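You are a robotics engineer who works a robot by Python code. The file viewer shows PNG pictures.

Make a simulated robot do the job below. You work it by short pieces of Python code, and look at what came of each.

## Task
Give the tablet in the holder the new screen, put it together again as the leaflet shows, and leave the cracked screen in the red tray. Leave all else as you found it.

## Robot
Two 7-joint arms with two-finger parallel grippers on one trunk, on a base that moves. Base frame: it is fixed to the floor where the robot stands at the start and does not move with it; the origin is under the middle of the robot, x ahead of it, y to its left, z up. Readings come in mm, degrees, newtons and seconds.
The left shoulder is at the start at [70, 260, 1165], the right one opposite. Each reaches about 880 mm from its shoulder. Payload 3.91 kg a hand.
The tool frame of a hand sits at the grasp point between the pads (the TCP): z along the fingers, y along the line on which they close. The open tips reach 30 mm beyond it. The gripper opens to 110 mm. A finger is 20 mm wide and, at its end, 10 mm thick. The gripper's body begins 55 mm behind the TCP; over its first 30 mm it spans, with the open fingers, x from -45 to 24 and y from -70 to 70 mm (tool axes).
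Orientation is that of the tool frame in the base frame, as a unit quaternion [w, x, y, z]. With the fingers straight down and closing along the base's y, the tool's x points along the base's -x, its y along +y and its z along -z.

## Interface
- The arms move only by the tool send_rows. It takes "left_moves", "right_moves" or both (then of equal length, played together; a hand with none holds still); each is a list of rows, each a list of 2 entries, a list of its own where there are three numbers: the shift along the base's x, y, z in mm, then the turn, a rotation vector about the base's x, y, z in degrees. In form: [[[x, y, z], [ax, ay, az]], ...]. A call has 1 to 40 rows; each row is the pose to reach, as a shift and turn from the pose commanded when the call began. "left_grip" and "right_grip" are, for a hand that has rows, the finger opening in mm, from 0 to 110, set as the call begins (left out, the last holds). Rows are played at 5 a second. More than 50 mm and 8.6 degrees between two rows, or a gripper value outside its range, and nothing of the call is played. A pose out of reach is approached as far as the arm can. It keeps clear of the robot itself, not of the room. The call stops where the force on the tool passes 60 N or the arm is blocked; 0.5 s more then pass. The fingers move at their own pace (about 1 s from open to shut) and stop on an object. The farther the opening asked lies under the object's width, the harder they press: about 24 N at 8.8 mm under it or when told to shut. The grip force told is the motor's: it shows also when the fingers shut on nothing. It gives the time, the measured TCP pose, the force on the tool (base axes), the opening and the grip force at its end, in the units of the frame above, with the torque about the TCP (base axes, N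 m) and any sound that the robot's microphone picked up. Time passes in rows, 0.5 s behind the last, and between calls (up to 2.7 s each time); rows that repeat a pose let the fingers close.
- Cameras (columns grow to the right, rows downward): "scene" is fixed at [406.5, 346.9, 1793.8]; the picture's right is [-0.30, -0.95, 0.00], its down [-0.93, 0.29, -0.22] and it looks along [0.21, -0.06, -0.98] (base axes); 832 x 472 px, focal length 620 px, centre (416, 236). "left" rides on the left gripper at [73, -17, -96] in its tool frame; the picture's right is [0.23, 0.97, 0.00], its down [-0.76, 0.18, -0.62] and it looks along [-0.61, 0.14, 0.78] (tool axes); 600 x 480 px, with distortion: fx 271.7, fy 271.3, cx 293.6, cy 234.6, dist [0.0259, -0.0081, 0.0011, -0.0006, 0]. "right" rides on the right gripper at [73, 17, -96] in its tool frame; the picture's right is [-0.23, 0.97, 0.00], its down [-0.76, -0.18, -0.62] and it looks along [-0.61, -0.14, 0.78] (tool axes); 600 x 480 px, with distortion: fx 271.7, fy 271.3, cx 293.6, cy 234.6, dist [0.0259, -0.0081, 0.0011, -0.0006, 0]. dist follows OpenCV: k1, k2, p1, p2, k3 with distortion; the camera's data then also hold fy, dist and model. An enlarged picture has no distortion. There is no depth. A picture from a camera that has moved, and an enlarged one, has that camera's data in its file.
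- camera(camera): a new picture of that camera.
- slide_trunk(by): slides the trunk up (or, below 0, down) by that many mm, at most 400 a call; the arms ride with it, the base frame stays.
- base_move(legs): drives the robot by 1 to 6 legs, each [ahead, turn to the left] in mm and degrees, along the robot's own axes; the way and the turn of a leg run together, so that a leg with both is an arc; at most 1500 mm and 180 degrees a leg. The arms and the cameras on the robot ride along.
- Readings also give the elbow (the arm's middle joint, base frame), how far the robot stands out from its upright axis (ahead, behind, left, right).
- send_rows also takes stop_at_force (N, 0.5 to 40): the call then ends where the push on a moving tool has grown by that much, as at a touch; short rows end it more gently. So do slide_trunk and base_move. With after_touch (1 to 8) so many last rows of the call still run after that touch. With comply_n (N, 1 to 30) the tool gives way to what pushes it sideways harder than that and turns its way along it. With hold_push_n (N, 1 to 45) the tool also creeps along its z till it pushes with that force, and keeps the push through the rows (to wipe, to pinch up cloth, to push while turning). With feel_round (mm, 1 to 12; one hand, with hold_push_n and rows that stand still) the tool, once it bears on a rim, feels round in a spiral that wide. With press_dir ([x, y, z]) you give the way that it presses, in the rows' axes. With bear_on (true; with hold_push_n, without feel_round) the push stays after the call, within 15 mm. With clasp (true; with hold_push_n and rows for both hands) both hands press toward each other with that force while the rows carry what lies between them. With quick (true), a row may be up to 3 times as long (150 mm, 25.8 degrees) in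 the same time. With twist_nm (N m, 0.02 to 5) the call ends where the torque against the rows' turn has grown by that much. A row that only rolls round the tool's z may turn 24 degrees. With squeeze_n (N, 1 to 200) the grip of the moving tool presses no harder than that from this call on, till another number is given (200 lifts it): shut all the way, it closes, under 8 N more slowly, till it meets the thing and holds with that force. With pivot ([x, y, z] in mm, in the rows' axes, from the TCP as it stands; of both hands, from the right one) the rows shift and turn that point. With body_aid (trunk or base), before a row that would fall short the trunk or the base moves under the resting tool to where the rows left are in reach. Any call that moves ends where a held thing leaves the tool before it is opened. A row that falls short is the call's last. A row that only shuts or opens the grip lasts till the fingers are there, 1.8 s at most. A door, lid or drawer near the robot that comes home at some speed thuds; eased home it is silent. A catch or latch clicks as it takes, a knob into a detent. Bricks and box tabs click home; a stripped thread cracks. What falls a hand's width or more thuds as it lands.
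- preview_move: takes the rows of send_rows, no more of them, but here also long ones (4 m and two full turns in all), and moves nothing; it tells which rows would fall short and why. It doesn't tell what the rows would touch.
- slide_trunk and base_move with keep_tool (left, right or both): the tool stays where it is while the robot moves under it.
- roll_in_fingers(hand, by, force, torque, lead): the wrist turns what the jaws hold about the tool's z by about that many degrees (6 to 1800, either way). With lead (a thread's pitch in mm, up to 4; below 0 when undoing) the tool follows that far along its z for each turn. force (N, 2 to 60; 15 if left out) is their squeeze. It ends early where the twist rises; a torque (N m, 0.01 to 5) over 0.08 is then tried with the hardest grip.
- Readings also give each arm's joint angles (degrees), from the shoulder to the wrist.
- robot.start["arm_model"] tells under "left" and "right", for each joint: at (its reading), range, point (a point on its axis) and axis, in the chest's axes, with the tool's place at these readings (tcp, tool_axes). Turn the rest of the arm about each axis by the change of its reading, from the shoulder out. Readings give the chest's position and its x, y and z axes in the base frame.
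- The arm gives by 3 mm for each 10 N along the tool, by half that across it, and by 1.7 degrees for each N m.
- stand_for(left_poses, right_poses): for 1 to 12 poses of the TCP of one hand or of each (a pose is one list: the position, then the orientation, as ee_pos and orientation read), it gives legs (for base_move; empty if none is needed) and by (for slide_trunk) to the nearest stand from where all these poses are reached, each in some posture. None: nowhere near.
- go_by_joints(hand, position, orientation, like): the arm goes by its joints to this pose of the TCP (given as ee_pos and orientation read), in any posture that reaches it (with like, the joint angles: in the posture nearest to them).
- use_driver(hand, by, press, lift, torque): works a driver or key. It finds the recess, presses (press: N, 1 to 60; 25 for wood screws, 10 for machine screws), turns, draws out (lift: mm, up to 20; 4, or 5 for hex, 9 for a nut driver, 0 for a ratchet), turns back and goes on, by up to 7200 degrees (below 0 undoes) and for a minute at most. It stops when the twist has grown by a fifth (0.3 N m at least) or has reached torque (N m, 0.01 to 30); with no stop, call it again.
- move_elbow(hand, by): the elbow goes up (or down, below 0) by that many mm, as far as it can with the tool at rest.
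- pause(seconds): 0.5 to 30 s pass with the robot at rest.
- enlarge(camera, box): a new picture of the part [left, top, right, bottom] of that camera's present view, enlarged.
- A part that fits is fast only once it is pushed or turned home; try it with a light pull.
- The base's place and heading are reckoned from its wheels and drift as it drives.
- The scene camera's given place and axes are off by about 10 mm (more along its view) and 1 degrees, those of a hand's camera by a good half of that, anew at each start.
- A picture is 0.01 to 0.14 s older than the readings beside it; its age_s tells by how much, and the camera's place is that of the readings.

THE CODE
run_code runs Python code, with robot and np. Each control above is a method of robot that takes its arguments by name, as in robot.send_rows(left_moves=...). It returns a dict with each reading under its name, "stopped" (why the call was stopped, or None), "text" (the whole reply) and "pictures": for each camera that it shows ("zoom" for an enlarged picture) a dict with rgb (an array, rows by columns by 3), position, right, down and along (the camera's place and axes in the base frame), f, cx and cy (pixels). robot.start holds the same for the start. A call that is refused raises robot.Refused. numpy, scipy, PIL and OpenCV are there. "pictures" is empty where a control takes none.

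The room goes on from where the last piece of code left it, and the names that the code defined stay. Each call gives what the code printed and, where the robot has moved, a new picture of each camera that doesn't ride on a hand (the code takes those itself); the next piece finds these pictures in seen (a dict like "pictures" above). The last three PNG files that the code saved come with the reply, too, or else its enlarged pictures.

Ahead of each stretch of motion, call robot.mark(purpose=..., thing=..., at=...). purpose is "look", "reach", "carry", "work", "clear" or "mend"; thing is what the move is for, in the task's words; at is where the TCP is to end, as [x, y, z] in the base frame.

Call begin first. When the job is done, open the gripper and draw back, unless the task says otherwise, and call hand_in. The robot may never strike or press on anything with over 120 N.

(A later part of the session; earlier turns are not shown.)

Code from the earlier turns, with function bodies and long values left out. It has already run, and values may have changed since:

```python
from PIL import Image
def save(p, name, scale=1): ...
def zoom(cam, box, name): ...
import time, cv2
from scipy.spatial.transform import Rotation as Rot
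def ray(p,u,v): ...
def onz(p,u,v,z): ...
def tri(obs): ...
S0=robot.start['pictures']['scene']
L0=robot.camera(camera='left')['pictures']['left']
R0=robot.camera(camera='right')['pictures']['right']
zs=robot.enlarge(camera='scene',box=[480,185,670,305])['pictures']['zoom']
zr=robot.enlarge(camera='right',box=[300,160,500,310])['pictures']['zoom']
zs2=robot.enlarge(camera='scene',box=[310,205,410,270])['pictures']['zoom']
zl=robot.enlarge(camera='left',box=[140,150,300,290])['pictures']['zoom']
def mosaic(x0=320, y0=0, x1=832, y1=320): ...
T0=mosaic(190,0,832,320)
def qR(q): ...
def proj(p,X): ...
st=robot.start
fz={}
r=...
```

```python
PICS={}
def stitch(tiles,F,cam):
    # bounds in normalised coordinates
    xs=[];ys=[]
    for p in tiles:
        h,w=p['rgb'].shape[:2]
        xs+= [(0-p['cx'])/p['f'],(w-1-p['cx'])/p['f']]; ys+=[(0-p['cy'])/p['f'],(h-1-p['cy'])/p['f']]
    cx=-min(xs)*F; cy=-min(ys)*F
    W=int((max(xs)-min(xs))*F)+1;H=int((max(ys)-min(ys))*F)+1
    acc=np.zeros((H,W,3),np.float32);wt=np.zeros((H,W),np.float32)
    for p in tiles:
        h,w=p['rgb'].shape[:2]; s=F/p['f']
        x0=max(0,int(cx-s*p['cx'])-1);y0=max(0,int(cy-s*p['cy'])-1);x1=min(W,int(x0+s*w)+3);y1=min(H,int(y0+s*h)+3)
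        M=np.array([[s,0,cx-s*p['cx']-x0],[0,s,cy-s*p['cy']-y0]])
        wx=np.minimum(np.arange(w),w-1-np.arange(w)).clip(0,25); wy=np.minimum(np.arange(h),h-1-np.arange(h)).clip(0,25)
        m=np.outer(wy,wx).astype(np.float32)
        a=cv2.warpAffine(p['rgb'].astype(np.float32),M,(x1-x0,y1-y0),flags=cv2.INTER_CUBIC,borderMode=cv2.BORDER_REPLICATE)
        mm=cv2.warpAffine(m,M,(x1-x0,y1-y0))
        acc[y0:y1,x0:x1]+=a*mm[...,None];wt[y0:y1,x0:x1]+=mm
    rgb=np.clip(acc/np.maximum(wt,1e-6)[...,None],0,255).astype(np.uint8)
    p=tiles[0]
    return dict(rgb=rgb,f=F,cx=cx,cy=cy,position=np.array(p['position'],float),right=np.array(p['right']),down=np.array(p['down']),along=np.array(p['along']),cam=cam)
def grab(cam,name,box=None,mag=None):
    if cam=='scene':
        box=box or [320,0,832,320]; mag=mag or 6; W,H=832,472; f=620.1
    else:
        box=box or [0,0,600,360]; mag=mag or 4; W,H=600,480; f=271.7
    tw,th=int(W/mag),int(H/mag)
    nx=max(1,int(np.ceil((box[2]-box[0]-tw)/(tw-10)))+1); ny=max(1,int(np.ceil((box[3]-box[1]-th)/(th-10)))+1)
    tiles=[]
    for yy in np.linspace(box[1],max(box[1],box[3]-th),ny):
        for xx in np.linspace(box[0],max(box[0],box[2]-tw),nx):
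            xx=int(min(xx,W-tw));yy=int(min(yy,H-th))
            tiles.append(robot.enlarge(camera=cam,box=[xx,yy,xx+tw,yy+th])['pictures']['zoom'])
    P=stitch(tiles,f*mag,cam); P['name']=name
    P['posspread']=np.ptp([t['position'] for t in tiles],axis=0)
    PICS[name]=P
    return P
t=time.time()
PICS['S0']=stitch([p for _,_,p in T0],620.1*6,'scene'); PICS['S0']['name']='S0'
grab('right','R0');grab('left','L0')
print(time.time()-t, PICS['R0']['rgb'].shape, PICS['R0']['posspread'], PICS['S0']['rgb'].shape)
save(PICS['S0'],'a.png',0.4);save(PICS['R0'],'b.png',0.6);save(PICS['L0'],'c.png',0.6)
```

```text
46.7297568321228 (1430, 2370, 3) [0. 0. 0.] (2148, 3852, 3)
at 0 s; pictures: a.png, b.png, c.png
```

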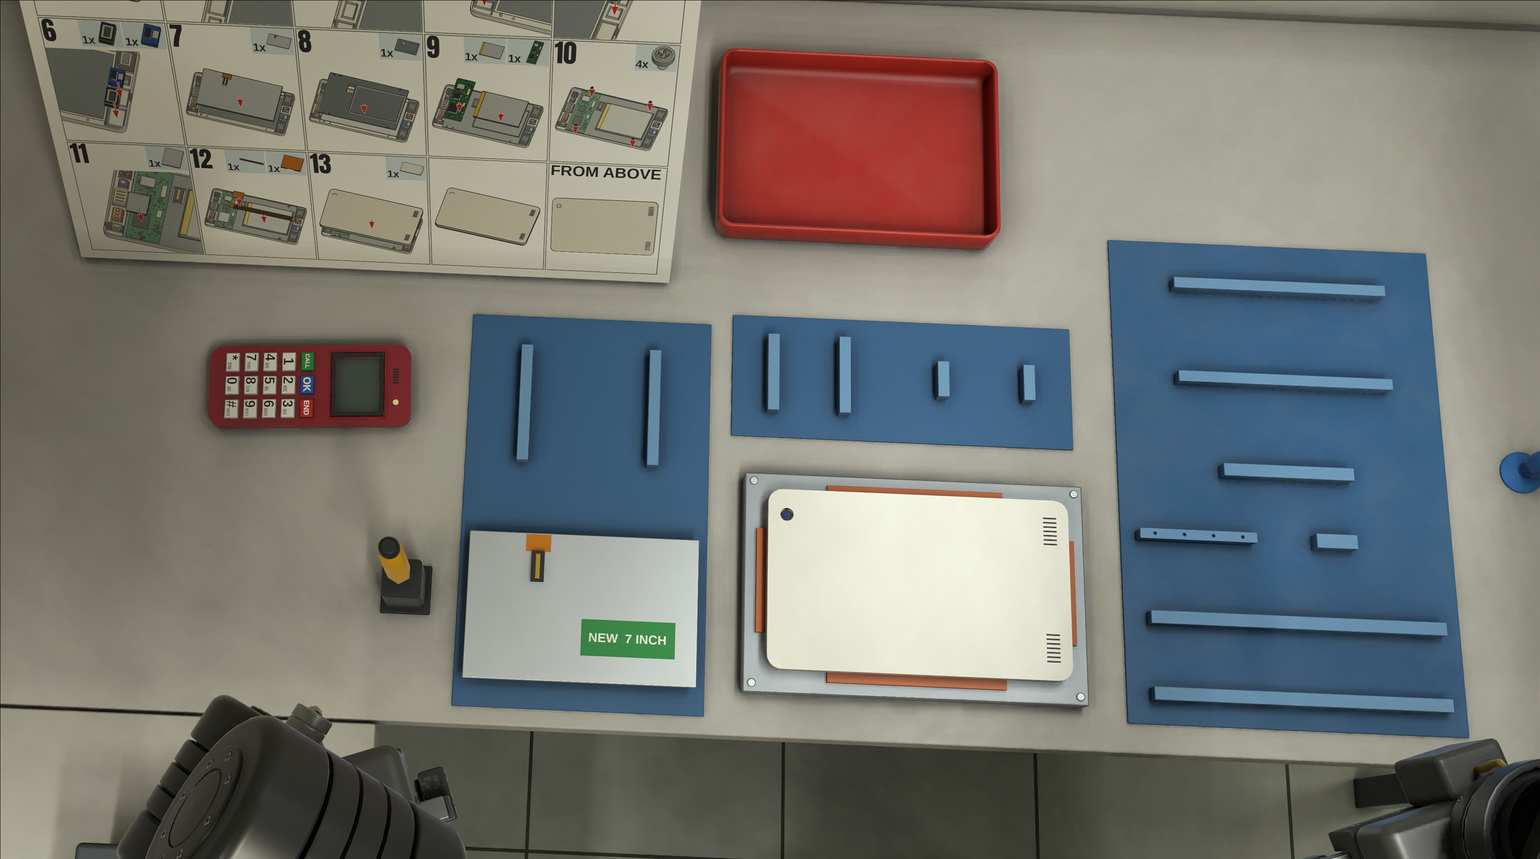

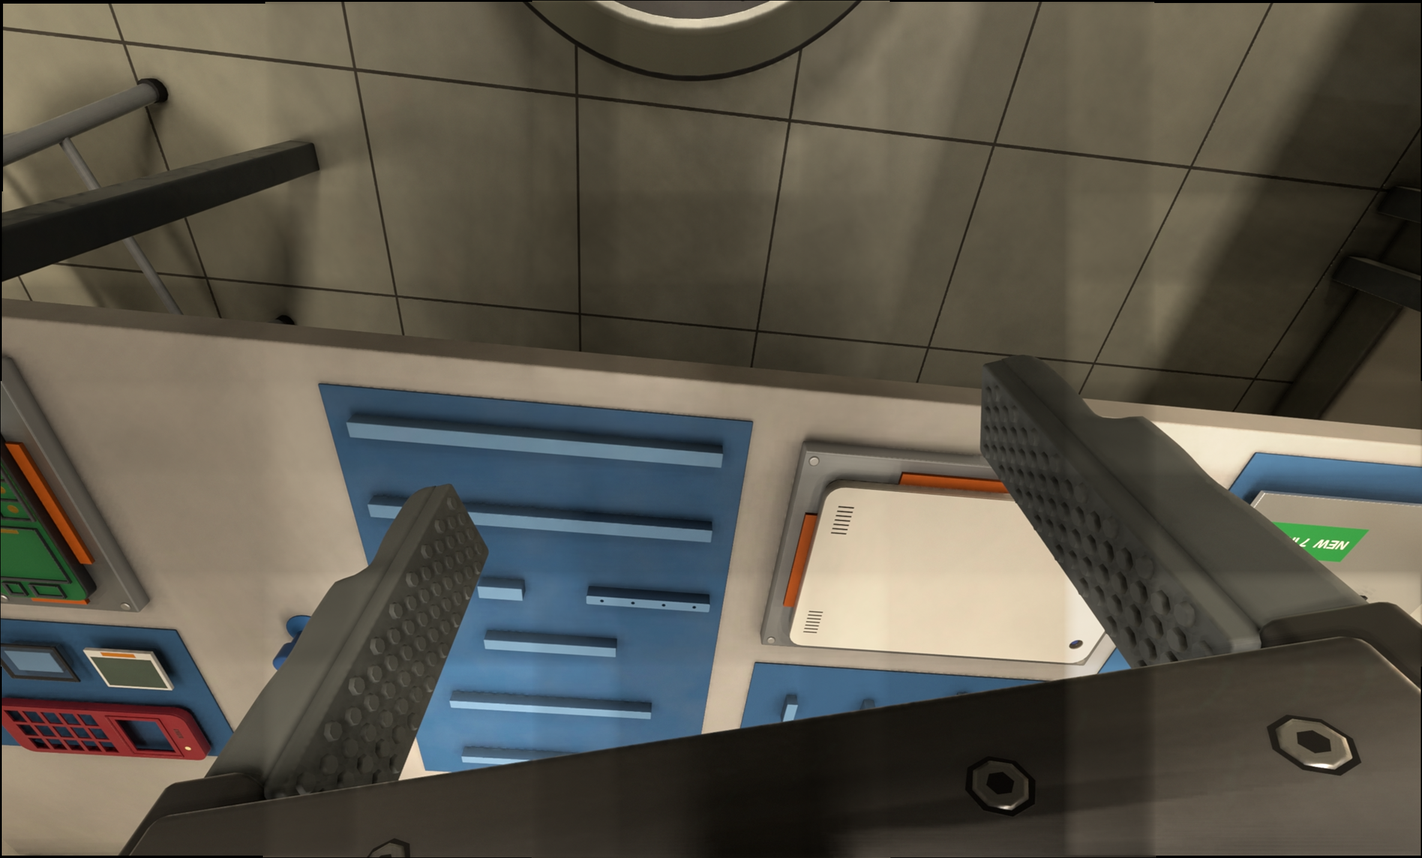

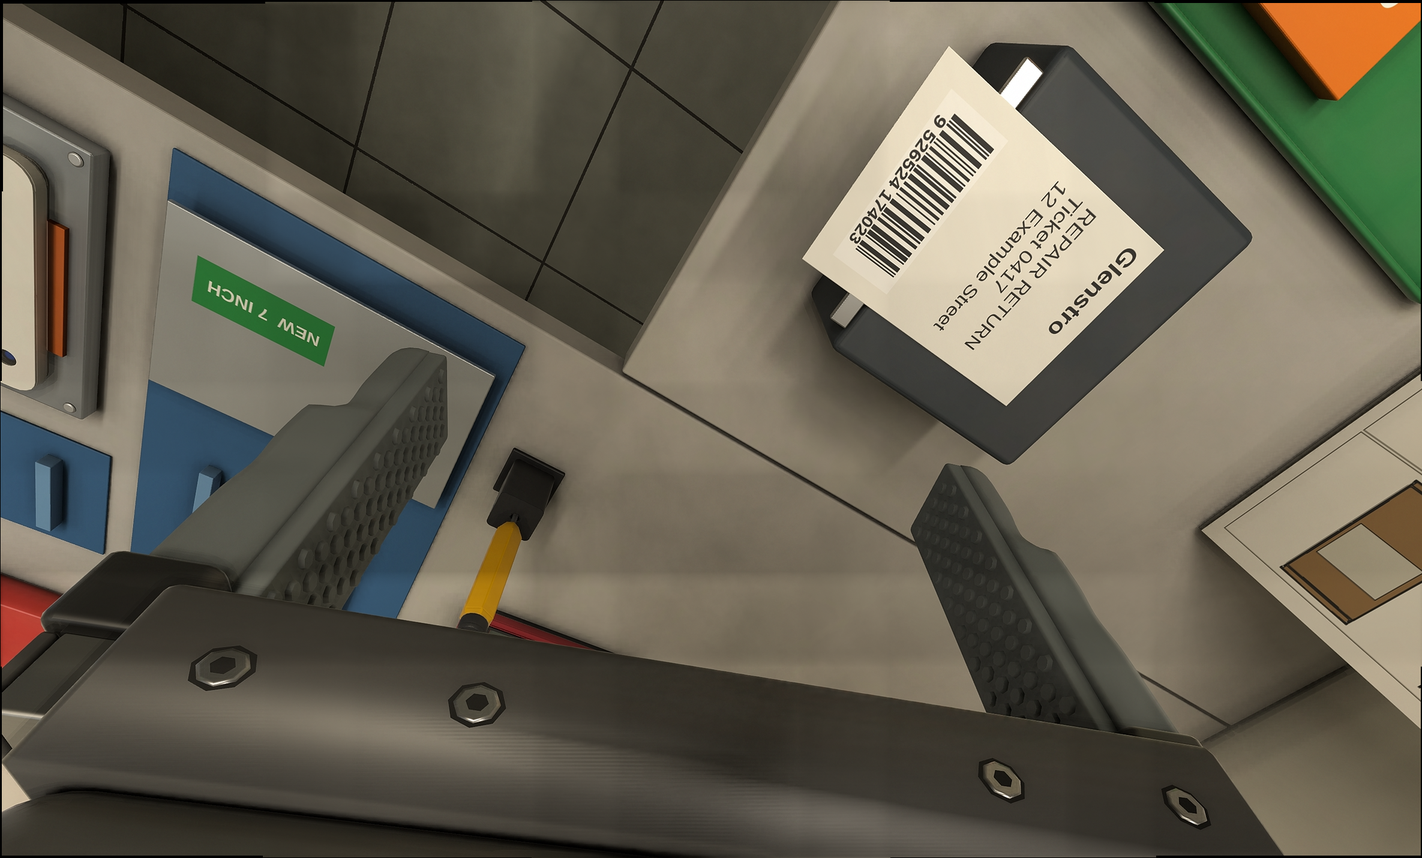

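```python
OBS={}  # (pic,landmark)->(u,v)
def refine(P,u,v,kind='c',win=9):
    im=P['rgb']; H,W=im.shape[:2]
    if kind=='n': return u,v
    R=40; x0=int(round(u))-R; y0=int(round(v))-R
    c=cv2.getRectSubPix(im,(2*R+1,2*R+1),(float(x0+R),float(y0+R))).astype(np.float32)
    if kind=='c':
        gx=np.stack([cv2.Sobel(cv2.GaussianBlur(c[...,k],(0,0),0.8),cv2.CV_32F,1,0) for k in range(3)],-1)
        gy=np.stack([cv2.Sobel(cv2.GaussianBlur(c[...,k],(0,0),0.8),cv2.CV_32F,0,1) for k in range(3)],-1)
        a=(gx*gx).sum(-1);b=(gx*gy).sum(-1);d=(gy*gy).sum(-1)
        yy,xx=np.mgrid[:2*R+1,:2*R+1]; q=np.array([u-x0,v-y0])
        for it in range(15):
            r2=(xx-q[0])**2+(yy-q[1])**2
            w=np.exp(-r2/(2*win**2))*(1-np.exp(-r2/(2*2.5**2)))*(r2<(2.2*win)**2)
            A=np.array([[(w*a).sum(),(w*b).sum()],[(w*b).sum(),(w*d).sum()]])
            q=np.linalg.solve(A,[(w*(a*xx+b*yy)).sum(),(w*(b*xx+d*yy)).sum()])
        return x0+q[0],y0+q[1]
    else: # blob: centre of point symmetry of the gradient magnitude
        g=cv2.GaussianBlur(c.mean(-1),(0,0),0.8); 
        if kind=='b': g=np.hypot(cv2.Sobel(g,cv2.CV_32F,1,0),cv2.Sobel(g,cv2.CV_32F,0,1))
        from scipy.optimize import minimize
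        yy,xx=np.mgrid[-win:win+1,-win:win+1]; m=(xx**2+yy**2<=win*win)
        def cost(q):
            pch=cv2.getRectSubPix(g,(2*win+1,2*win+1),(float(q[0]),float(q[1])))
            a_=pch[m]-pch[m].mean(); b_=pch[::-1,::-1][m]-pch[m].mean()
            return -(a_*b_).sum()/((a_*a_).sum()+1e-6)
        best=min(((cost((u-x0+i,v-y0+j)),u-x0+i,v-y0+j) for i in range(-4,5) for j in range(-4,5)))
        q=minimize(cost,best[1:],method='Nelder-Mead',options=dict(initial_simplex=np.array(best[1:])+np.array([[0,0],[.7,0],[0,.7]]),xatol=0.02)).x
        return x0+q[0],y0+q[1]
KIND={}
def kind(n):
    if n in KIND: return KIND[n]
    if n[0]=='h': return ('b',15)
    if n in('s1','s2','s3','s4'): return ('d',8)
    if n[0]=='F': return ('c',6)
    return ('c',8)
def sheet(items,fn,R=30,z=3,cols=8):
    tiles=[]
    for P,n,u,v in items:
        c=cv2.getRectSubPix(P['rgb'],(2*R+1,2*R+1),(float(u),float(v)))
        c=cv2.resize(c,None,fx=z,fy=z,interpolation=cv2.INTER_CUBIC)
        c=np.clip(c*min(2.5,235/max(1,np.percentile(c,99))),0,255).astype(np.uint8)
        m=c.shape[0]//2
        cv2.drawMarker(c,(m,m),(255,0,0),cv2.MARKER_CROSS,9,1)
        cv2.putText(c,P['name']+':'+n,(2,13),0,0.45,(255,255,0),1)
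        tiles.append(c)
    while len(tiles)%cols: tiles.append(np.zeros_like(tiles[0]))
    Image.fromarray(np.vstack([np.hstack(tiles[i:i+cols]) for i in range(0,len(tiles),cols)])).save(fn)
def addobs(name,d,sc,fn=None):
    P=PICS[name];it=[]
    for n,(u,v) in d.items():
        k,w=kind(n)
        u,v=refine(P,(u+.5)/sc-.5,(v+.5)/sc-.5,k,w); OBS[(name,n)]=(u,v); it.append((P,n,u,v))
    if fn: sheet(it,fn)
addobs('S0',dict(A_NL=(452,705),A_NR=(703,716),A_FR=(711,325),A_FL=(473,314),B_NL=(731,435),B_NR=(1073,450),B_FR=(1069,330),B_FL=(733,315),
 C_NL=(1127,723),C_NR=(1469,738),C_FR=(1425,254),C_FL=(1108,240),hFL=(753.5,480.5),hFR=(1073.5,494),hNL=(751,682),hNR=(1080.5,697),
 s1=(1155,533),s2=(1184.5,534.5),s3=(1213.5,536),s4=(1242.5,537),N_FL=(470,530),N_FR=(699,540),N_NR=(696,687),N_NL=(463,677),
 l_FL=(581,619),l_FR=(675,623),l_NR=(675,659),l_NL=(580,655),t_NL=(380,612),t_NR=(430,614)),0.4,'a.png')
addobs('R0',dict(C_NR=(319,383),C_NL=(753,421),C_FR=(425,770),B_NR=(755,662),A_NR=(1255,453),hNR=(814,461),hFR=(770.5,640),s1=(694,607),s2=(663.5,605),s3=(632.5,603),s4=(601.5,601),
 N_NR=(1262,492),l_NR=(1368,530),l_FR=(1340,562),Fpm=(450,484),Fmm=(489,551),Fpp=(983,365),Fmp=(980,448)),0.6,'b.png')
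addobs('L0',dict(A_NR=(174,148),A_NL=(525,346),B_NL=(112,455),B_FL=(103,553),hNL=(76,159),hFL=(69,407),N_NR=(168,201),N_NL=(495,376),N_FR=(148,380),N_FL=(435,508),
 l_NR=(198,256),l_FR=(191,299),l_NL=(334,327),l_FL=(324,366),t_NR=(514,449),t_NL=(565,474),Fpm=(447,356),Fmm=(448,440),Fpp=(947,463),Fmp=(911,529)),0.6,'c.png')
```

```text
at 0 s; pictures: a.png, b.png, c.png
```

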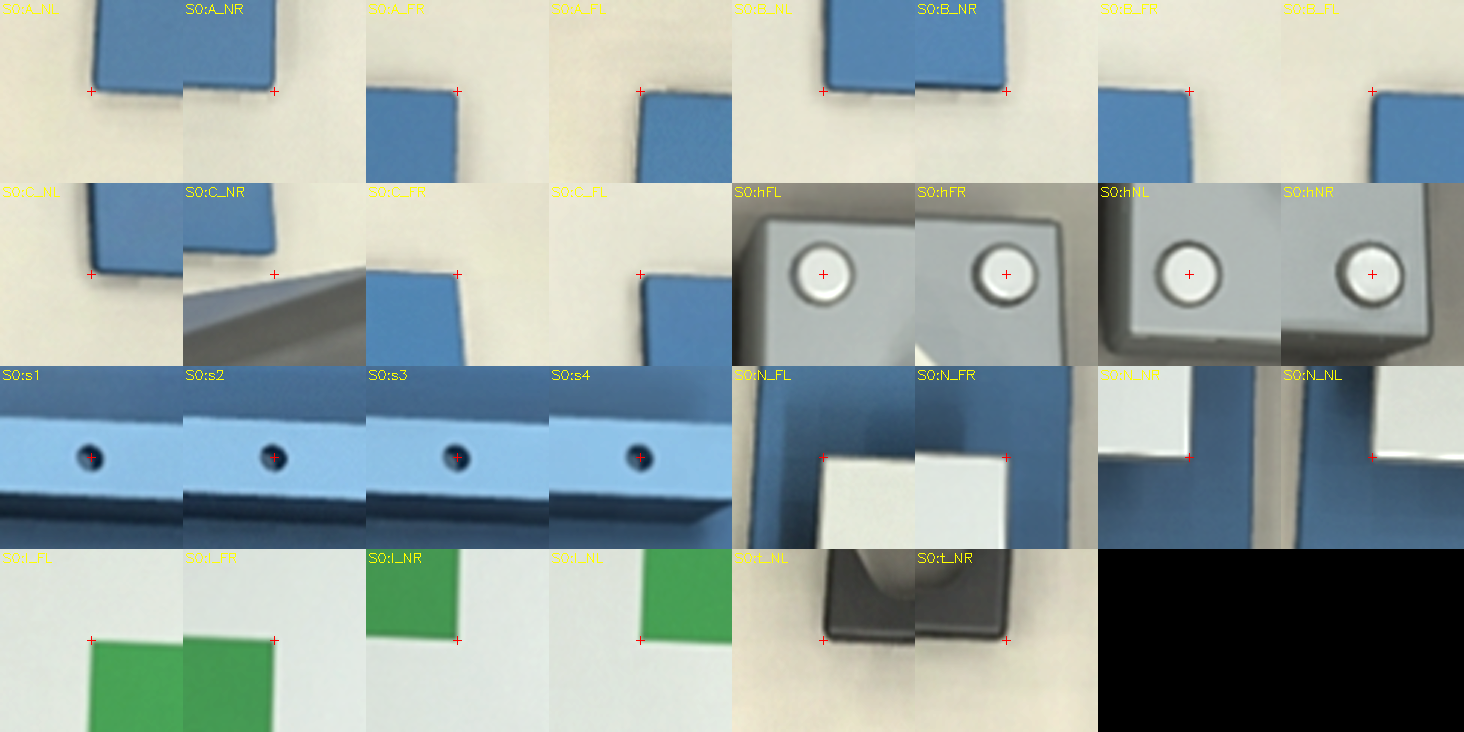

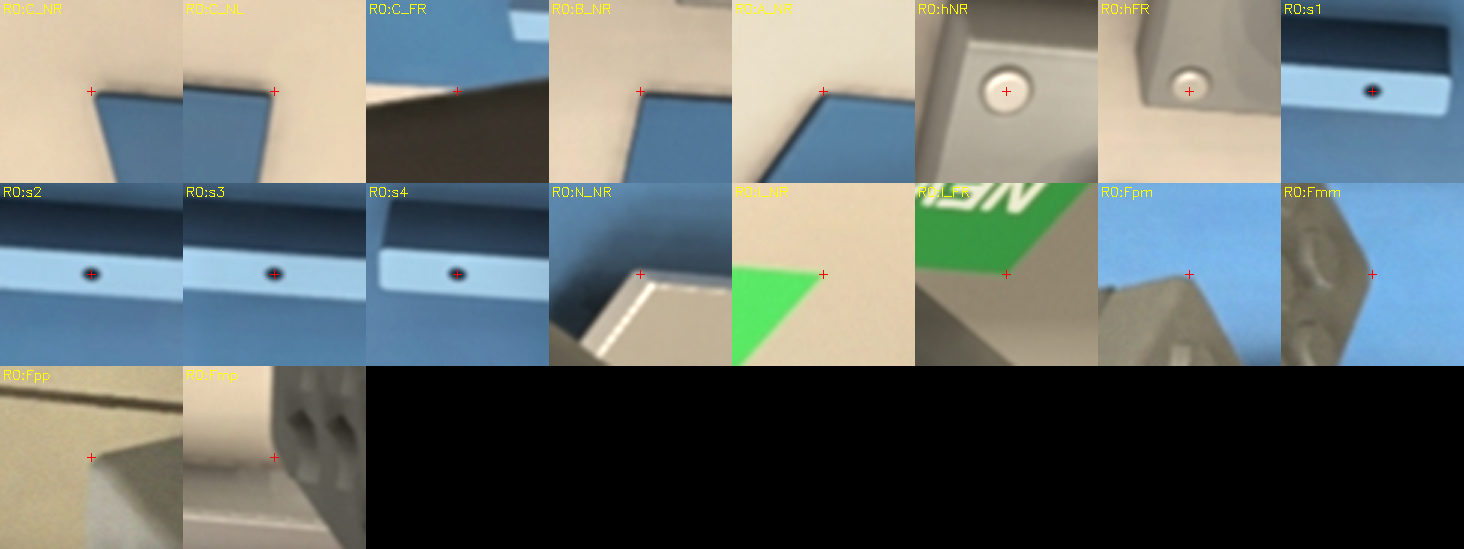

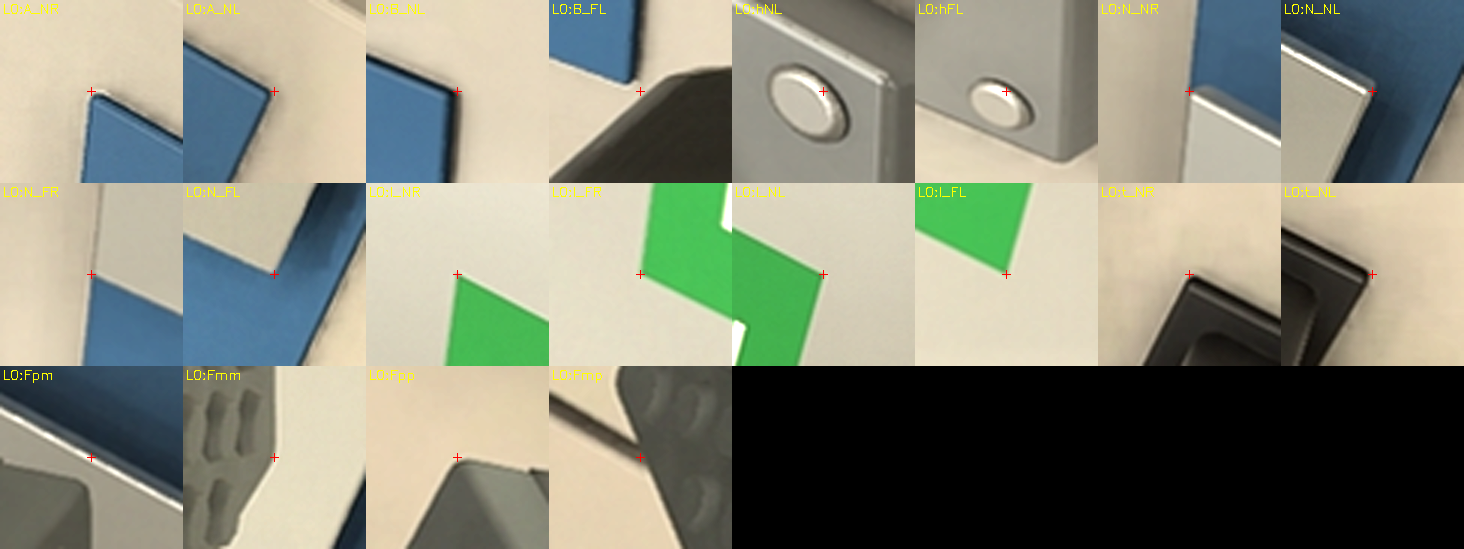

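```python
def nudge(pic,n,du,dv): u,v=OBS[(pic,n)]; OBS[(pic,n)]=(u+du/3,v+dv/3)
nudge('S0','C_NR',1,-20); del OBS[('R0','C_FR')]; nudge('R0','hFR',0,-7); nudge('R0','N_NR',11,9)
nudge('L0','B_FL',-6,-5); nudge('L0','hNL',-15,12); nudge('L0','hFL',-6,12); nudge('L0','Fpm',0,27); nudge('L0','Fmp',-25,-70); nudge('L0','N_NR',0,6); nudge('L0','N_NL',0,4)
from scipy.optimize import least_squares
def orth(M):
    U,_,Vt=np.linalg.svd(M); return U@Vt
XN={'left':(orth(np.array([[0.2267,0.974,0],[-0.761,0.1776,-0.6237],[-0.6076,0.141,0.7816]]).T),np.array([72.6,-16.6,-95.8])),
    'right':(orth(np.array([[-0.2267,0.974,0],[-0.761,-0.1776,-0.6237],[-0.6076,-0.141,0.7816]]).T),np.array([72.6,16.6,-95.8]))}
PICS['R0']['w']=109.9;PICS['L0']['w']=109.9
DEL={c:np.zeros(6) for c in('scene','left','right')}; PD={}; LM={}
FING=dict(dw=0.0,hx=10.0,tz=30.0)
def nompose(P): return orth(np.stack([P['right'],P['down'],P['along']],1)),np.array(P['position'],float)
def campose(P,DEL=DEL,PD=PD):
    R,t=nompose(P)
    if P.get('name') in PD:
        e=PD[P['name']]; R=Rot.from_rotvec(np.radians(e[3:])).as_matrix()@R; t=t+e[:3]
    d=DEL[P['cam']]
    return R@Rot.from_rotvec(np.radians(d[3:])).as_matrix(), t+R@d[:3]
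def toolpose(P):
    R,t=nompose(P)
    if P.get('name') in PD:
        e=PD[P['name']]; R=Rot.from_rotvec(np.radians(e[3:])).as_matrix()@R; t=t+e[:3]
    Rx,tx=XN[P['cam']]; Rt=R@Rx.T
    return Rt,t-Rt@tx
def cal(P):
    R,t=campose(P); Q=dict(P); Q.update(position=t,right=R[:,0],down=R[:,1],along=R[:,2]); return Q
def incam(cam,Xt,DEL=DEL):
    Rx,tx=XN[cam]; d=DEL[cam]; R=Rx@Rot.from_rotvec(np.radians(d[3:])).as_matrix(); t=tx+Rx@d[:3]
    return (np.array(Xt)-t)@R
GROUPS=[[m+'_'+c for m in 'ABC' for c in('NL','NR','FR','FL')],['hFL','hFR','hNL','hNR'],['s1','s2','s3','s4'],['N_FL','N_FR','N_NR','N_NL','l_FL','l_FR','l_NR','l_NL'],['t_NL','t_NR']]
RECTS=[[m+'_'+c for c in('NL','NR','FR','FL')] for m in 'ABCN']+[['hNL','hNR','hFR','hFL']]
SIG={}
def BA(verbose=True):
    names=sorted({n for _,n in OBS if n[0]!='F'}); pics=sorted({p for p,_ in OBS if PICS[p]['cam']!='scene'})
    for n in names:
        if n not in LM:
            ob=[(cal(PICS[p]),*OBS[(p,m)]) for p,m in OBS if m==n]
            LM[n]=tri(ob)[0] if len(ob)>1 else onz(*ob[0],795)
    x0=np.concatenate([DEL[c] for c in('scene','left','right')]+[PD.get(p,np.zeros(6)) for p in pics]+[LM[n] for n in names]+[[FING['dw'],FING['hx'],FING['tz']]])
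    keys=list(OBS)
    def unpack(x):
        D={c:x[6*i:6*i+6] for i,c in enumerate(('scene','left','right'))}
        E={p:x[18+6*i:24+6*i] for i,p in enumerate(pics)}; o=18+6*len(pics)
        L={n:x[o+3*i:o+3*i+3] for i,n in enumerate(names)}
        return D,E,L,x[-3:]
    def res(x,full=False):
        D,E,L,F=unpack(x); r=[]; cp={p:campose(PICS[p],D,E) for p in {k[0] for k in keys}}
        hx={}
        for c in('left','right'):
            Rx,tx=XN[c]; hx[c]=(Rx@Rot.from_rotvec(np.radians(D[c][3:])).as_matrix(),tx+Rx@D[c][:3])
        raw=[]
        for p,n in keys:
            P=PICS[p]
            if n[0]=='F':
                X=np.array([F[1]*(1 if n[1]=='p' else -1),(P['w']/2+F[0])*(1 if n[2]=='p' else -1),F[2]]); R,t=hx[P['cam']]; s=3.0
            else: X=L[n]; R,t=cp[p]; s=1.0
            s=SIG.get((p,n),s)
            c=(X-t)@R; u,v=OBS[(p,n)]
            e=np.array([c[0]/c[2]*P['f']+P['cx']-u,c[1]/c[2]*P['f']+P['cy']-v]); raw.append(e); r+=list(e/s)
        if full: return raw
        r+=list(D['scene']/[8,8,12,.8,.8,.8])
        for c in('left','right'): r+=list(D[c]/[4,4,6,.5,.5,.5])
        for p in pics: r+=list(E[p]/[.4,.4,.4,.1,.1,.1])
        for g in GROUPS:
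            z=np.array([L[n][2] for n in g if n in L]); r+=list((z-z.mean())/0.15)
        for g in RECTS:
            a,b,c,d=[L[n][:2] for n in g]; r+=list((a+c-b-d)/0.25); r.append((np.linalg.norm(a-c)-np.linalg.norm(b-d))/0.25)
        for n in names: r.append((L[n][2]-800)/300)
        r+=[F[0]/1.0,(F[1]-10)/0.7,(F[2]-30)/0.5]
        return np.array(r)
    s=least_squares(res,x0,loss='soft_l1',f_scale=1.5,x_scale='jac',max_nfev=60)
    D,E,L,F=unpack(s.x); DEL.update(D);PD.update(E);LM.update(L);FING.update(dw=F[0],hx=F[1],tz=F[2])
    raw=res(s.x,True)
    if verbose:
        C=np.sqrt(np.diag(np.linalg.pinv(s.jac.T@s.jac)))
        for i,c in enumerate(DEL): print(c,DEL[c].round(2),'+-',C[6*i:6*i+6].round(2))
        for p in pics: print(p,PD[p].round(2))
        print(FING,'rms',np.sqrt(np.mean(np.square(raw))).round(2))
        print([(k,e.round(1).tolist()) for k,e in zip(keys,raw) if np.hypot(*e)>2.5])
BA()
np.set_printoptions(precision=2,suppress=True,linewidth=150)
for n in LM: print(n,LM[n])
for m in 'ABCN':
    a,b,c,d=[LM[m+'_'+k] for k in('NL','NR','FR','FL')]; e=(b-a+c-d)/2; g=(d-a+c-b)/2
    print(m,np.linalg.norm(e),np.linalg.norm(g),np.degrees(np.arctan2(e[1],e[0]))+90,np.degrees(np.arctan2(g[1],g[0])))
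```

```text
scene [-10.71  -8.77  -2.77  -0.33   0.52  -0.67] +- [2.91 2.74 2.6  0.15 0.15 0.11]
left [-0.6   2.84 -2.76 -0.48 -0.23 -0.09] +- [0.5  0.72 2.46 0.19 0.15 0.13]
right [-1.29 -0.4   6.57  0.29 -0.73  0.39] +- [0.66 0.67 2.33 0.19 0.22 0.13]
L0 [-0.05 -0.02  0.17  0.   -0.02 -0.01]
R0 [ 0.03  0.01 -0.17  0.    0.02 -0.02]
{'dw': np.float64(0.5558695866704834), 'hx': np.float64(9.710724306369281), 'tz': np.float64(30.017906983317932)} rms 18.76
[(('R0', 'A_NR'), [2.7, 1.6]), (('R0', 'N_NR'), [10.9, 3.9]), (('R0', 'l_NR'), [-155.4, -10.1]), (('R0', 'l_FR'), [-150.5, -8.2])]
A_FL [813.78 275.31 796.29]
A_FR [757.66 113.71 796.29]
A_NL [548.29 367.57 796.31]
A_NR [492.13 205.88 796.23]
B_FL [760.43  96.87 796.32]
B_FR [ 681.19 -131.3   796.29]
B_NL [674.82 126.64 796.29]
B_NR [ 595.57 -101.57  796.26]
C_FL [ 737.8  -182.89  796.3 ]
C_FR [ 661.53 -402.2   796.31]
C_NL [405.22 -67.08 796.3 ]
C_NR [ 328.95 -286.44  796.3 ]
N_FL [657.17 322.19 812.8 ]
N_FR [605.97 174.9  812.78]
N_NL [562.25 355.2  812.82]
N_NR [511.08 207.87 812.63]
hFL [636.58 124.08 808.42]
hFR [563.79 -84.89 808.41]
hNL [503.8  170.35 808.47]
hNR [430.99 -38.57 808.45]
l_FL [577.01 267.36 812.81]
l_FR [556.25 207.9  812.95]
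l_NL [553.59 275.5  812.81]
l_NR [532.85 216.03 812.97]
s1 [ 522.02 -129.    807.89]
s2 [ 515.41 -148.03  807.9 ]
s3 [ 508.8  -167.05  807.9 ]
s4 [ 502.19 -186.09  807.91]
t_NL [622.85 396.71 798.33]
t_NR [611.74 364.64 798.33]
A 171.11906217380047 281.06458990931696 -19.15231578141207 -19.153226860778446
B 241.55919697749175 90.63492360518511 -19.150780515431492 -19.16003929056516
C 232.22179771416768 352.15893750489863 -19.17451678838502 -19.194874325810947
N 155.94868236105998 100.4792801022766 -19.16077314008922 -19.168575093966737
at 0 s; pictures: none, as the robot has not moved
```

```python
OBS[('R0','l_NL')]=OBS.pop(('R0','l_NR')); OBS[('R0','l_FL')]=OBS.pop(('R0','l_FR')); del OBS[('R0','N_NR')]
BA()
YAW=-19.16
RB=Rot.from_euler('z',YAW-90,degrees=True).as_matrix()   # columns u (right), v (away), z
OB=np.array([533.8,42.7,0.])
def B2W(p): return np.array(p,float)@RB.T+OB
def W2B(p): return (np.array(p,float)-OB)@RB
def pz(name,u,v,z,sc=1): return W2B(onz(cal(PICS[name]),(u+.5)/sc-.5,(v+.5)/sc-.5,z))
def tr(*obs):
    X,e=tri([(cal(PICS[n]),(u+.5)/sc-.5,(v+.5)/sc-.5) for n,u,v,sc in obs]); return W2B(X),e
def rect(name,box,z,res=4,fn=None,grid=10,gain=None,marks=None):
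    P=cal(PICS[name]); u0,v0,u1,v1=box
    U,V=np.meshgrid(u0+np.arange(int((u1-u0)*res))/res,v1-np.arange(int((v1-v0)*res))/res)
    uv=proj(P,B2W(np.stack([U.ravel(),V.ravel(),np.full(U.size,z)],1))).astype(np.float32)
    im=cv2.remap(P['rgb'],uv[:,0].reshape(U.shape),uv[:,1].reshape(U.shape),cv2.INTER_CUBIC)
    if gain: im=np.clip(im*gain,0,255).astype(np.uint8)
    if fn:
        o=im.copy()
        if grid:
            for a in np.arange(np.ceil(u0/grid)*grid,u1,grid):
                x=int(round((a-u0)*res)); cv2.line(o,(x,0),(x,8),(255,255,0),1); cv2.putText(o,'%g'%a,(x-10,20),0,0.38,(255,255,0),1)
                for b in np.arange(np.ceil(v0/grid)*grid,v1,grid): cv2.circle(o,(x,int(round((v1-b)*res))),1,(255,0,255),-1)
            for b in np.arange(np.ceil(v0/grid)*grid,v1,grid):
                y=int(round((v1-b)*res)); cv2.line(o,(0,y),(8,y),(255,255,0),1); cv2.putText(o,'%g'%b,(10,y+4),0,0.38,(255,255,0),1)
        for m in marks or []: cv2.drawMarker(o,(int(round((m[0]-u0)*res)),int(round((v1-m[1])*res))),(255,0,0),cv2.MARKER_CROSS,11,1)
        Image.fromarray(o).save(fn)
    return im
for n in LM: print(n,W2B(LM[n]))
print('cup',pz('S0',1521,472,797,0.4),pz('R0',302,627,797,0.6))
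for z in(840,850,860,870): print(z,pz('R0',285,660,z,0.6))
print('lens',tr(('S0',787,514,.4),('R0',1075.5,644,.6)))
print('drv top',tr(('S0',389,547,.4),('L0',471,633,.6)))
print(W2B(st['right_ee_pos']),W2B(st['left_ee_pos']))
rect('S0',(-330,-130,460,340),808,2,'a.png',grid=50)
```

```text
scene [-6.84 -8.58 -1.2  -0.32  0.32 -0.6 ] +- [2.66 2.57 2.37 0.14 0.13 0.1 ]
left [-0.12  2.68 -2.57 -0.53 -0.39 -0.15] +- [0.48 0.7  2.42 0.19 0.15 0.12]
right [-2.61 -0.79  6.55  0.12 -0.27  0.54] +- [0.44 0.64 2.3  0.18 0.14 0.11]
L0 [-0.05 -0.01  0.11 -0.01 -0.02 -0.  ]
R0 [ 0.03 -0.   -0.12  0.02  0.01 -0.03]
{'dw': np.float64(0.48711450009375407), 'hx': np.float64(9.718190846958512), 'tz': np.float64(30.009561510028668)} rms 0.38
[]
A_FL [-310.91  186.81  799.11]
A_FR [-140.87  186.6   799.11]
A_NL [-311.25  -93.27  799.11]
A_NR [-141.21  -93.47  799.13]
B_FL [-125.82  194.58  799.14]
B_FR [114.24 194.31 799.11]
B_NL [-125.94  104.39  799.08]
B_NR [114.15 104.15 799.11]
C_FL [144.31 264.08 799.12]
C_FR [374.51 263.82 799.12]
C_NL [143.91 -85.98 799.11]
C_NR [374.1  -86.19 799.11]
N_FL [-304.01   24.76  813.57]
N_FR [-148.42   24.56  813.59]
N_NL [-304.14  -75.57  813.57]
N_NR [-148.59  -75.71  813.58]
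hFL [-110.92   69.43  810.59]
hFR [109.13  69.15 810.6 ]
hNL [-111.14  -70.59  810.58]
hNR [108.93 -70.88 810.62]
l_FL [-226.13  -32.97  813.58]
l_FR [-163.03  -33.02  813.58]
l_NL [-226.11  -57.63  813.57]
l_NR [-163.05  -57.75  813.58]
s1 [164.07  44.07 810.3 ]
s2 [184.08  44.04 810.3 ]
s3 [204.08  43.99 810.3 ]
s4 [224.09  43.96 810.3 ]
t_NL [-363.09  -32.07  799.3 ]
t_NR [-329.22  -32.06  799.3 ]
cup [428.64 102.59 797.  ] [433.24 100.54 797.  ]
840 [420.26  86.09 840.  ]
850 [412.2   74.41 850.  ]
860 [404.14  62.74 860.  ]
870 [396.08  51.06 870.  ]
lens (array([-89.94,  43.36, 821.87]), [0.01, 0.01])
drv top (array([-346.04,  -15.78,  930.53]), [0.41, 0.41])
[ 181.06 -175.6  1032.8 ] [-358.82 -192.11 1043.  ]
at 0 s; pictures: a.png
```

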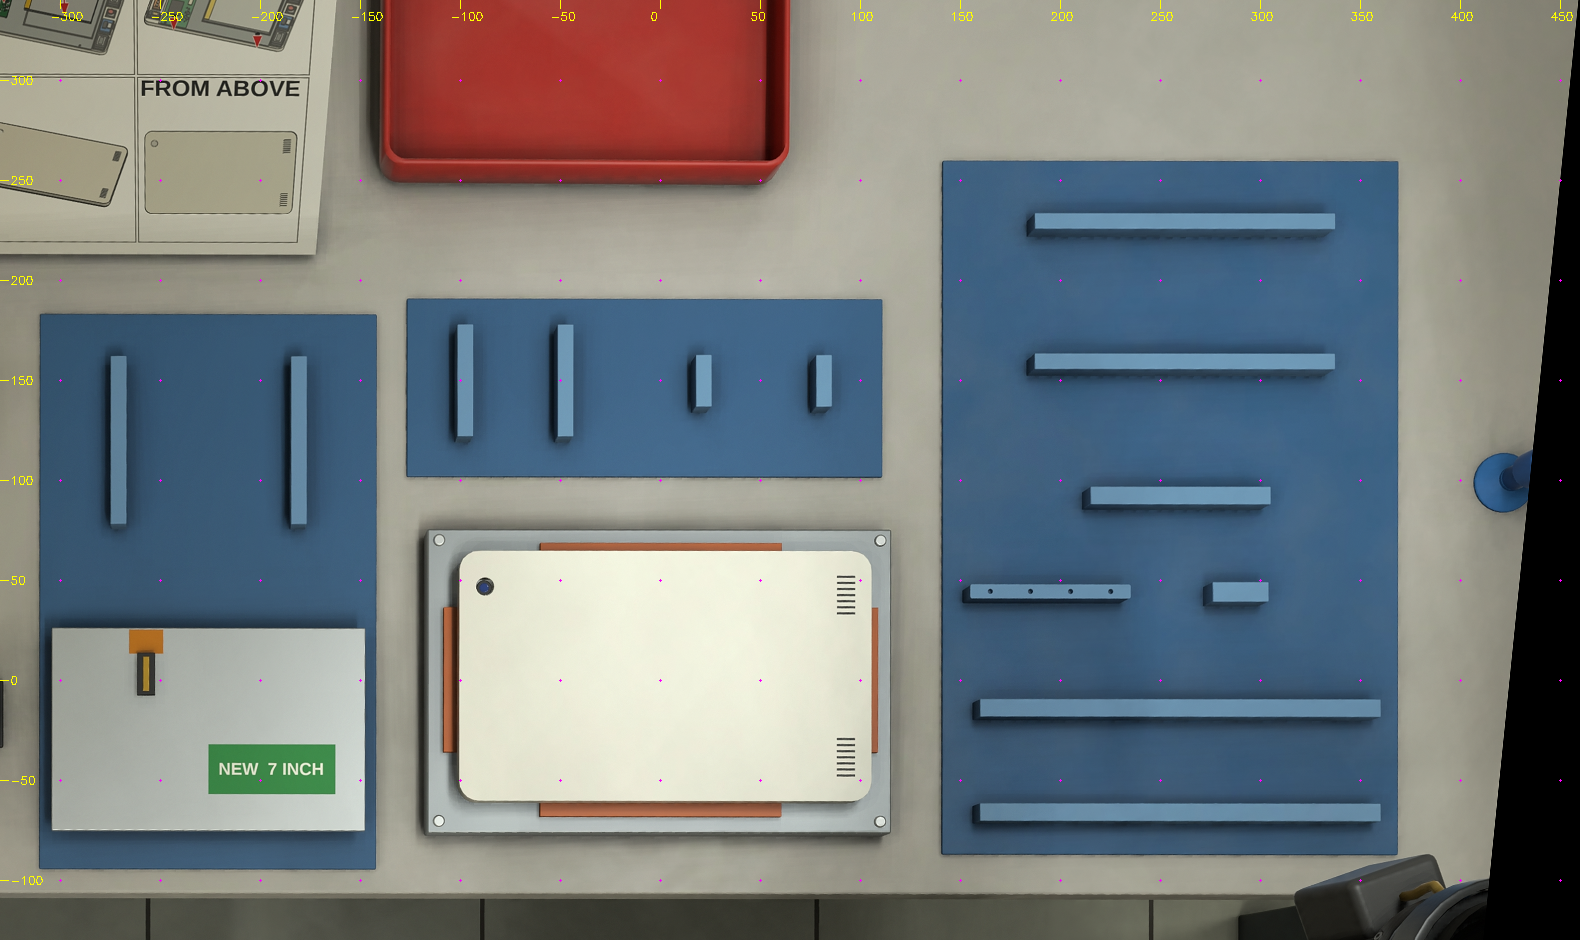

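```python
from scipy.spatial.transform import Slerp
RD=np.diag([-1.,1,-1])
def ORI(yaw=0,tilt=None):
    R=Rot.from_euler('z',YAW+yaw,degrees=True).as_matrix()@RD
    if tilt is not None: R=Rot.from_rotvec(np.radians(RB@np.array([tilt[0],tilt[1],0.]))).as_matrix()@R
    return R
def POSE(u,v,z,yaw=0,tilt=None): return (B2W([u,v,z]),ORI(yaw,tilt))
def R2q(R):
    x,y,z,w=Rot.from_matrix(R).as_quat(); return [w,x,y,z]
def bpose(R,t):
    M=R@RD.T; yaw=np.degrees(np.arctan2(M[1,0]-M[0,1],M[0,0]+M[1,1]))
    T=M@Rot.from_euler('z',-yaw,degrees=True).as_matrix()
    tl=RB.T@Rot.from_matrix(T).as_rotvec(degrees=True)
    return np.r_[W2B(t),(yaw-YAW+180)%360-180,tl[:2]]
CMD={}
for h,n in(('left','L0'),('right','R0')):
    R,t=toolpose(PICS[n]); CMD[h]=((t+np.array(st[h+'_ee_pos']))/2,RD.copy())
def path(start,wps,vmax=42.,rnd=25.,wmax=7.6,acc=0.34,n=None):
    pts=[start]+list(wps); P=[];Q=[]
    def lerp(a,b,s): return (a[0]+(b[0]-a[0])*s, Rot.from_rotvec(Rot.from_matrix(b[1]@a[1].T).as_rotvec()*s).as_matrix()@a[1])
    dense=[pts[0]]; cur=pts[0]
    for i in range(1,len(pts)):
        b=pts[i]
        if i<len(pts)-1 and rnd>0:
            a=pts[i-1];c=pts[i+1]; la=max(np.linalg.norm(b[0]-a[0]),1e-6); lc=max(np.linalg.norm(c[0]-b[0]),1e-6)
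            p=lerp(b,a,min(.5,rnd/la)); q=lerp(b,c,min(.5,rnd/lc))
            dense+=[lerp(cur,p,s) for s in np.linspace(0,1,21)[1:]]
            dense+=[lerp(lerp(p,b,s),lerp(b,q,s),s) for s in np.linspace(0,1,21)[1:]]; cur=q
        else:
            dense+=[lerp(cur,b,s) for s in np.linspace(0,1,21)[1:]]; cur=b
    ds=[max(np.linalg.norm(b[0]-a[0])/vmax,np.degrees(Rot.from_matrix(b[1]@a[1].T).magnitude())/wmax,1e-9) for a,b in zip(dense,dense[1:])]
    S=np.r_[0,np.cumsum(ds)]; L=S[-1]
    def prof(N):
        k=np.arange(1,N+1); return np.minimum(1,np.minimum(k*acc,(N+1-k)*acc))
    N=1
    while prof(N).sum()<L-1e-6: N+=1
    if n: N=max(N,n)
    v=prof(N); ss=np.cumsum(v)/v.sum()*L; out=[]
    for s in ss:
        i=min(np.searchsorted(S,s,side='right')-1,len(ds)-1); out.append(lerp(dense[i],dense[i+1],min(1,(s-S[i])/ds[i])))
    return out
def rows(start,poses): return [[(p-start[0]).round(3).tolist(),Rot.from_matrix(R@start[1].T).as_rotvec(degrees=True).round(3).tolist()] for p,R in poses]
LOG=[]; LAST={}
def rep(r,hands):
    LAST.update(r)
    for h in hands:
        m=bpose(qR(r[h+'_orientation']),r[h+'_ee_pos'])
        print(h,'at',m.round(2),'cmd',bpose(CMD[h][1],CMD[h][0]).round(2),'F',(np.array(r[h+'_ft_force'])@RB).round(1),'T',(np.array(r[h+'_ft_torque'])@RB).round(2),'w',r[h+'_grip_width'],'gf',r[h+'_gripper_force'])
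    std=('clock','left_','right_','trunk travel','robot x','stands out','chest ')
    ex=[l for l in r['text'].split('\n') if not l.startswith(std)]
    print(' t',r.get('clock'),'stopped:',r['stopped'],ex)
def play(plans,grips={},**kw):
    N=max(len(p) for p in plans.values()); a={}
    for h,p in plans.items():
        p=list(p)+[p[-1]]*(N-len(p)); a[h+'_moves']=rows(CMD[h],p)
        if grips.get(h) is not None: a[h+'_grip']=grips[h]
    r=robot.send_rows(**a,**kw); LOG.append((a,kw,{k:v for k,v in r.items() if k!='pictures'}))
    for h,p in plans.items():
        if r['stopped'] or 'hold_push_n' in kw or 'comply_n' in kw: CMD[h]=(np.array(r[h+'_ee_pos'],float),p[-1][1] if not r['stopped'] else CMD[h][1])
        else: CMD[h]=p[-1]
    rep(r,plans); return r
def go(h,*wps,grip=None,vmax=42.,rnd=25.,hold=0,n=None,**kw):
    p=path(CMD[h],wps,vmax,rnd,n=n); p+= [p[-1]]*hold
    return play({h:p},{h:grip},**kw)
def prev(h,*wps,start=None):
    r=robot.preview_move(**{h+'_moves':rows(CMD[h],wps)}); print(r['text'])
def mark(purpose,thing,pose): robot.mark(purpose=purpose,thing=thing,at=[float(round(x,1)) for x in pose[0]])
prev('right',POSE(425,45,925),POSE(429,101,850),POSE(0,0,880),POSE(260,-40,870),POSE(260,195,870),POSE(-40,320,880),POSE(-226,-25,870))
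prev('left',POSE(-346,-16,920),POSE(-60,50,930),POSE(224,44,930),POSE(260,92,840,90),POSE(260,92,840,-90))
```

```text
right hand would fall short: row 1, 2, 3, 5, 6, 7 (row 1: joint 7 at its end (1 is at the shoulder); short by 80.0 mm and 4.0 degrees; no clear posture reaches the last pose from here; with body_aid the robot looks for a place from which the rows are in reach)
left hand would fall short: row 1, 2, 3, 4, 5 (row 1: joint 1, 2 at its end (1 is at the shoulder); short by 35.0 mm and 3.0 degrees; no clear posture reaches the last pose from here; it does with the tool turned by [-27.0, -13.0, 0.0] degrees about the base axes; with body_aid the robot looks for a place from which the rows are in reach)
at 0 s; pictures: scene
```

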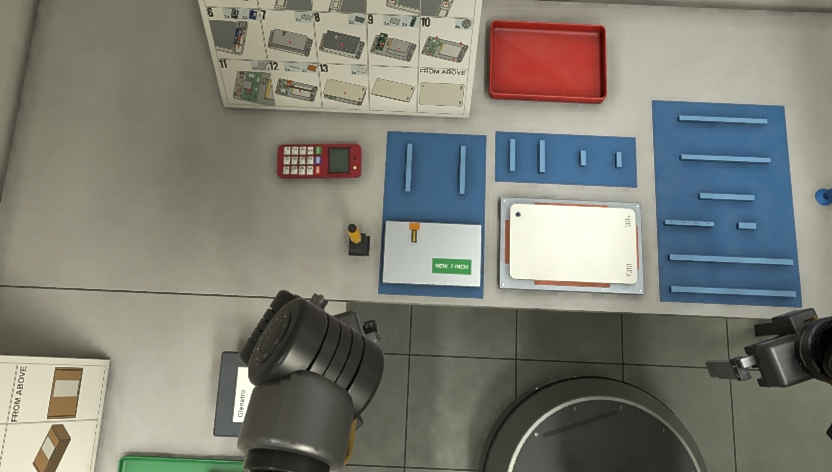

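```python
AM=robot.start['arm_model']
def rotm(a,t):
    K=np.array([[0,-a[2],a[1]],[a[2],0,-a[0]],[-a[1],a[0],0]]); return np.eye(3)+np.sin(t)*K+(1-np.cos(t))*K@K
AX={h:[np.array(a)/np.linalg.norm(a) for a in AM[h]['axis']] for h in AM}
def fk(h,q,jac=False):
    m=AM[h]; R=np.eye(3); t=np.zeros(3); ax=[];pt=[]
    for i in range(7):
        a=AX[h][i]; p=np.array(m['point'][i]); ax.append(R@a); pt.append(R@p+t)
        Ri=rotm(a,np.radians(q[i]-m['at'][i])); t=t+R@(p-Ri@p); R=R@Ri
    T=R@np.array(m['tcp'])+t; Rt=R@np.array(m['tool_axes']).T
    if jac: return T,Rt,np.array([np.r_[np.cross(a,T-p),a*200] for a,p in zip(ax,pt)]).T,pt
    return T,Rt
def ik(h,T,R,q0,iters=80):
    q=np.array(q0,float); lo,hi=np.array(AM[h]['range']).T; lo=lo+3;hi=hi-3
    for it in range(iters):
        t,r,J,pt=fk(h,q,True); e=np.r_[T-t,200*Rot.from_matrix(R@r.T).as_rotvec()]
        if np.linalg.norm(e)<0.3: break
        e=e*min(1,60/np.linalg.norm(e)); free=np.ones(7)
        for k in range(3):
            Jf=J*free; dq=np.degrees(Jf.T@np.linalg.solve(Jf@Jf.T+100*np.eye(6),e))
            bad=((q+dq<lo)&(dq<0))|((q+dq>hi)&(dq>0))
            if not bad.any(): break
            free[bad]=0
        q=np.clip(q+dq,lo,hi)
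    t,r,J,pt=fk(h,q,True); e=np.r_[T-t,200*Rot.from_matrix(R@r.T).as_rotvec()]
    return q,np.linalg.norm(e),pt
def chest(stand):
    u,v,hd,z=stand; return B2W([u,v,z]),Rot.from_euler('z',YAW+hd,degrees=True).as_matrix()
def reach(h,stand,pose,seeds):
    c,Rc=chest(stand); best=None
    for s in seeds:
        q,e,pt=ik(h,Rc.T@(pose[0]-c),Rc.T@pose[1],s)
        if best is None or e<best[1]: best=(q,e,pt)
        if e<0.5: break
    return best
print(W2B([0,0,1164.4]))
now=(*W2B([0.7,0.1,0])[:2],19.16,1164.4)
seeds={'right':[AM['right']['at'],[60,50,-60,80,-40,40,-100],[-20,120,-30,90,60,30,-130]],'left':[AM['left']['at'],[60,50,60,80,40,40,100],[128,8,99,139,58,22,136]]}
for nm,p in (('cup',(429,101,850)),('tab',(0,0,870)),('cov',(259,-40,870)),('mid',(259,195,870))):
    for yaw in(-30,0,30,60,90,135,180):
        q,e,pt=reach('right',now,POSE(*p,yaw),seeds['right']); print(nm,yaw,round(e,1),q.round(0),pt[3].round(0))
```

```text
[ 215.53 -490.22 1164.4 ]
cup -30 0.0 [ 113.   45. -142.  106.  -53.    7. -165.] [ 337. -516.   89.]
cup 0 69.0 [ 109.   43. -131.  118.  -67.   -8. -168.] [ 352. -502.   77.]
cup 30 124.0 [ 111.   28. -144.  129.  -66.  -24. -169.] [ 399. -420.  100.]
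cup 60 142.9 [  71.   27. -142.    6.   72.  112. -167.] [ 388. -415. -138.]
cup 90 0.0 [  96.   53. -110.  104.  -74.    0.   69.] [ 320. -546.   17.]
cup 135 0.0 [  96.   53. -110.  103.  -75.   -0.   24.] [ 319. -546.   15.]
cup 180 0.0 [  97.   53. -112.  104.  -73.    0.  -21.] [ 320. -545.   20.]
tab -30 0.1 [ 102.  -12. -120.   74.  -61.   20. -133.] [ 430. -157.   62.]
tab 0 0.0 [ 103.  -12. -122.   74.  -60.   21. -162.] [ 429. -155.   66.]
tab 30 25.6 [ 115.  -19. -141.   85.  -31.   25. -167.] [ 399. -120.  128.]
tab 60 117.1 [ 121.  -19. -140.  100.  -29.   10. -166.] [ 382. -118.  163.]
tab 90 0.0 [ 100.  -11. -115.   72.  -67.   17.  104.] [ 433. -162.   48.]
tab 135 0.1 [  92.   -9. -100.   67.  -81.    6.   51.] [ 439. -171.    6.]
tab 180 0.3 [  93.   -9. -102.   68.  -80.    7.    6.] [ 438. -170.   10.]
cov -30 0.0 [ 107.   25. -122.  127.  -61.   -2. -123.] [ 415. -394.   85.]
cov 0 0.1 [ 106.   25. -121.  127.  -62.   -2. -153.] [ 415. -396.   82.]
cov 30 45.7 [ 103.   19. -116.  136.  -73.  -11. -160.] [ 431. -355.   71.]
cov 60 87.4 [ 111.    0. -132.  139.  -63.  -20. -167.] [ 430. -238.  119.]
cov 90 0.0 [ 111.   22. -128.  127.  -55.   -2.  117.] [ 414. -380.  108.]
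cov 135 0.0 [ 105.   25. -120.  127.  -64.   -2.   72.] [ 415. -398.   77.]
cov 180 0.1 [  96.   29. -105.  127.  -77.   -3.   26.] [ 415. -416.   27.]
mid -30 0.0 [ 102.   20. -128.   70.  -62.   22. -169.] [ 429. -367.   59.]
mid 0 72.6 [ 111.   17. -140.   89.  -47.   12. -164.] [ 422. -353.  108.]
mid 30 152.1 [ 111.   14. -136.  105.  -59.  -10. -164.] [ 426. -328.  112.]
mid 60 106.8 [  80.   14. -143.   11.   71.  111. -158.] [ 432. -336.  -86.]
mid 90 0.1 [  95.   23. -109.   65.  -76.   11.   62.] [ 430. -380.   20.]
mid 135 0.0 [  94.   23. -107.   65.  -78.   10.   16.] [ 430. -380.   16.]
mid 180 0.1 [  96.   23. -111.   66.  -75.   12.  -27.] [ 430. -379.   24.]
at 0 s; pictures: none, as the robot has not moved
```

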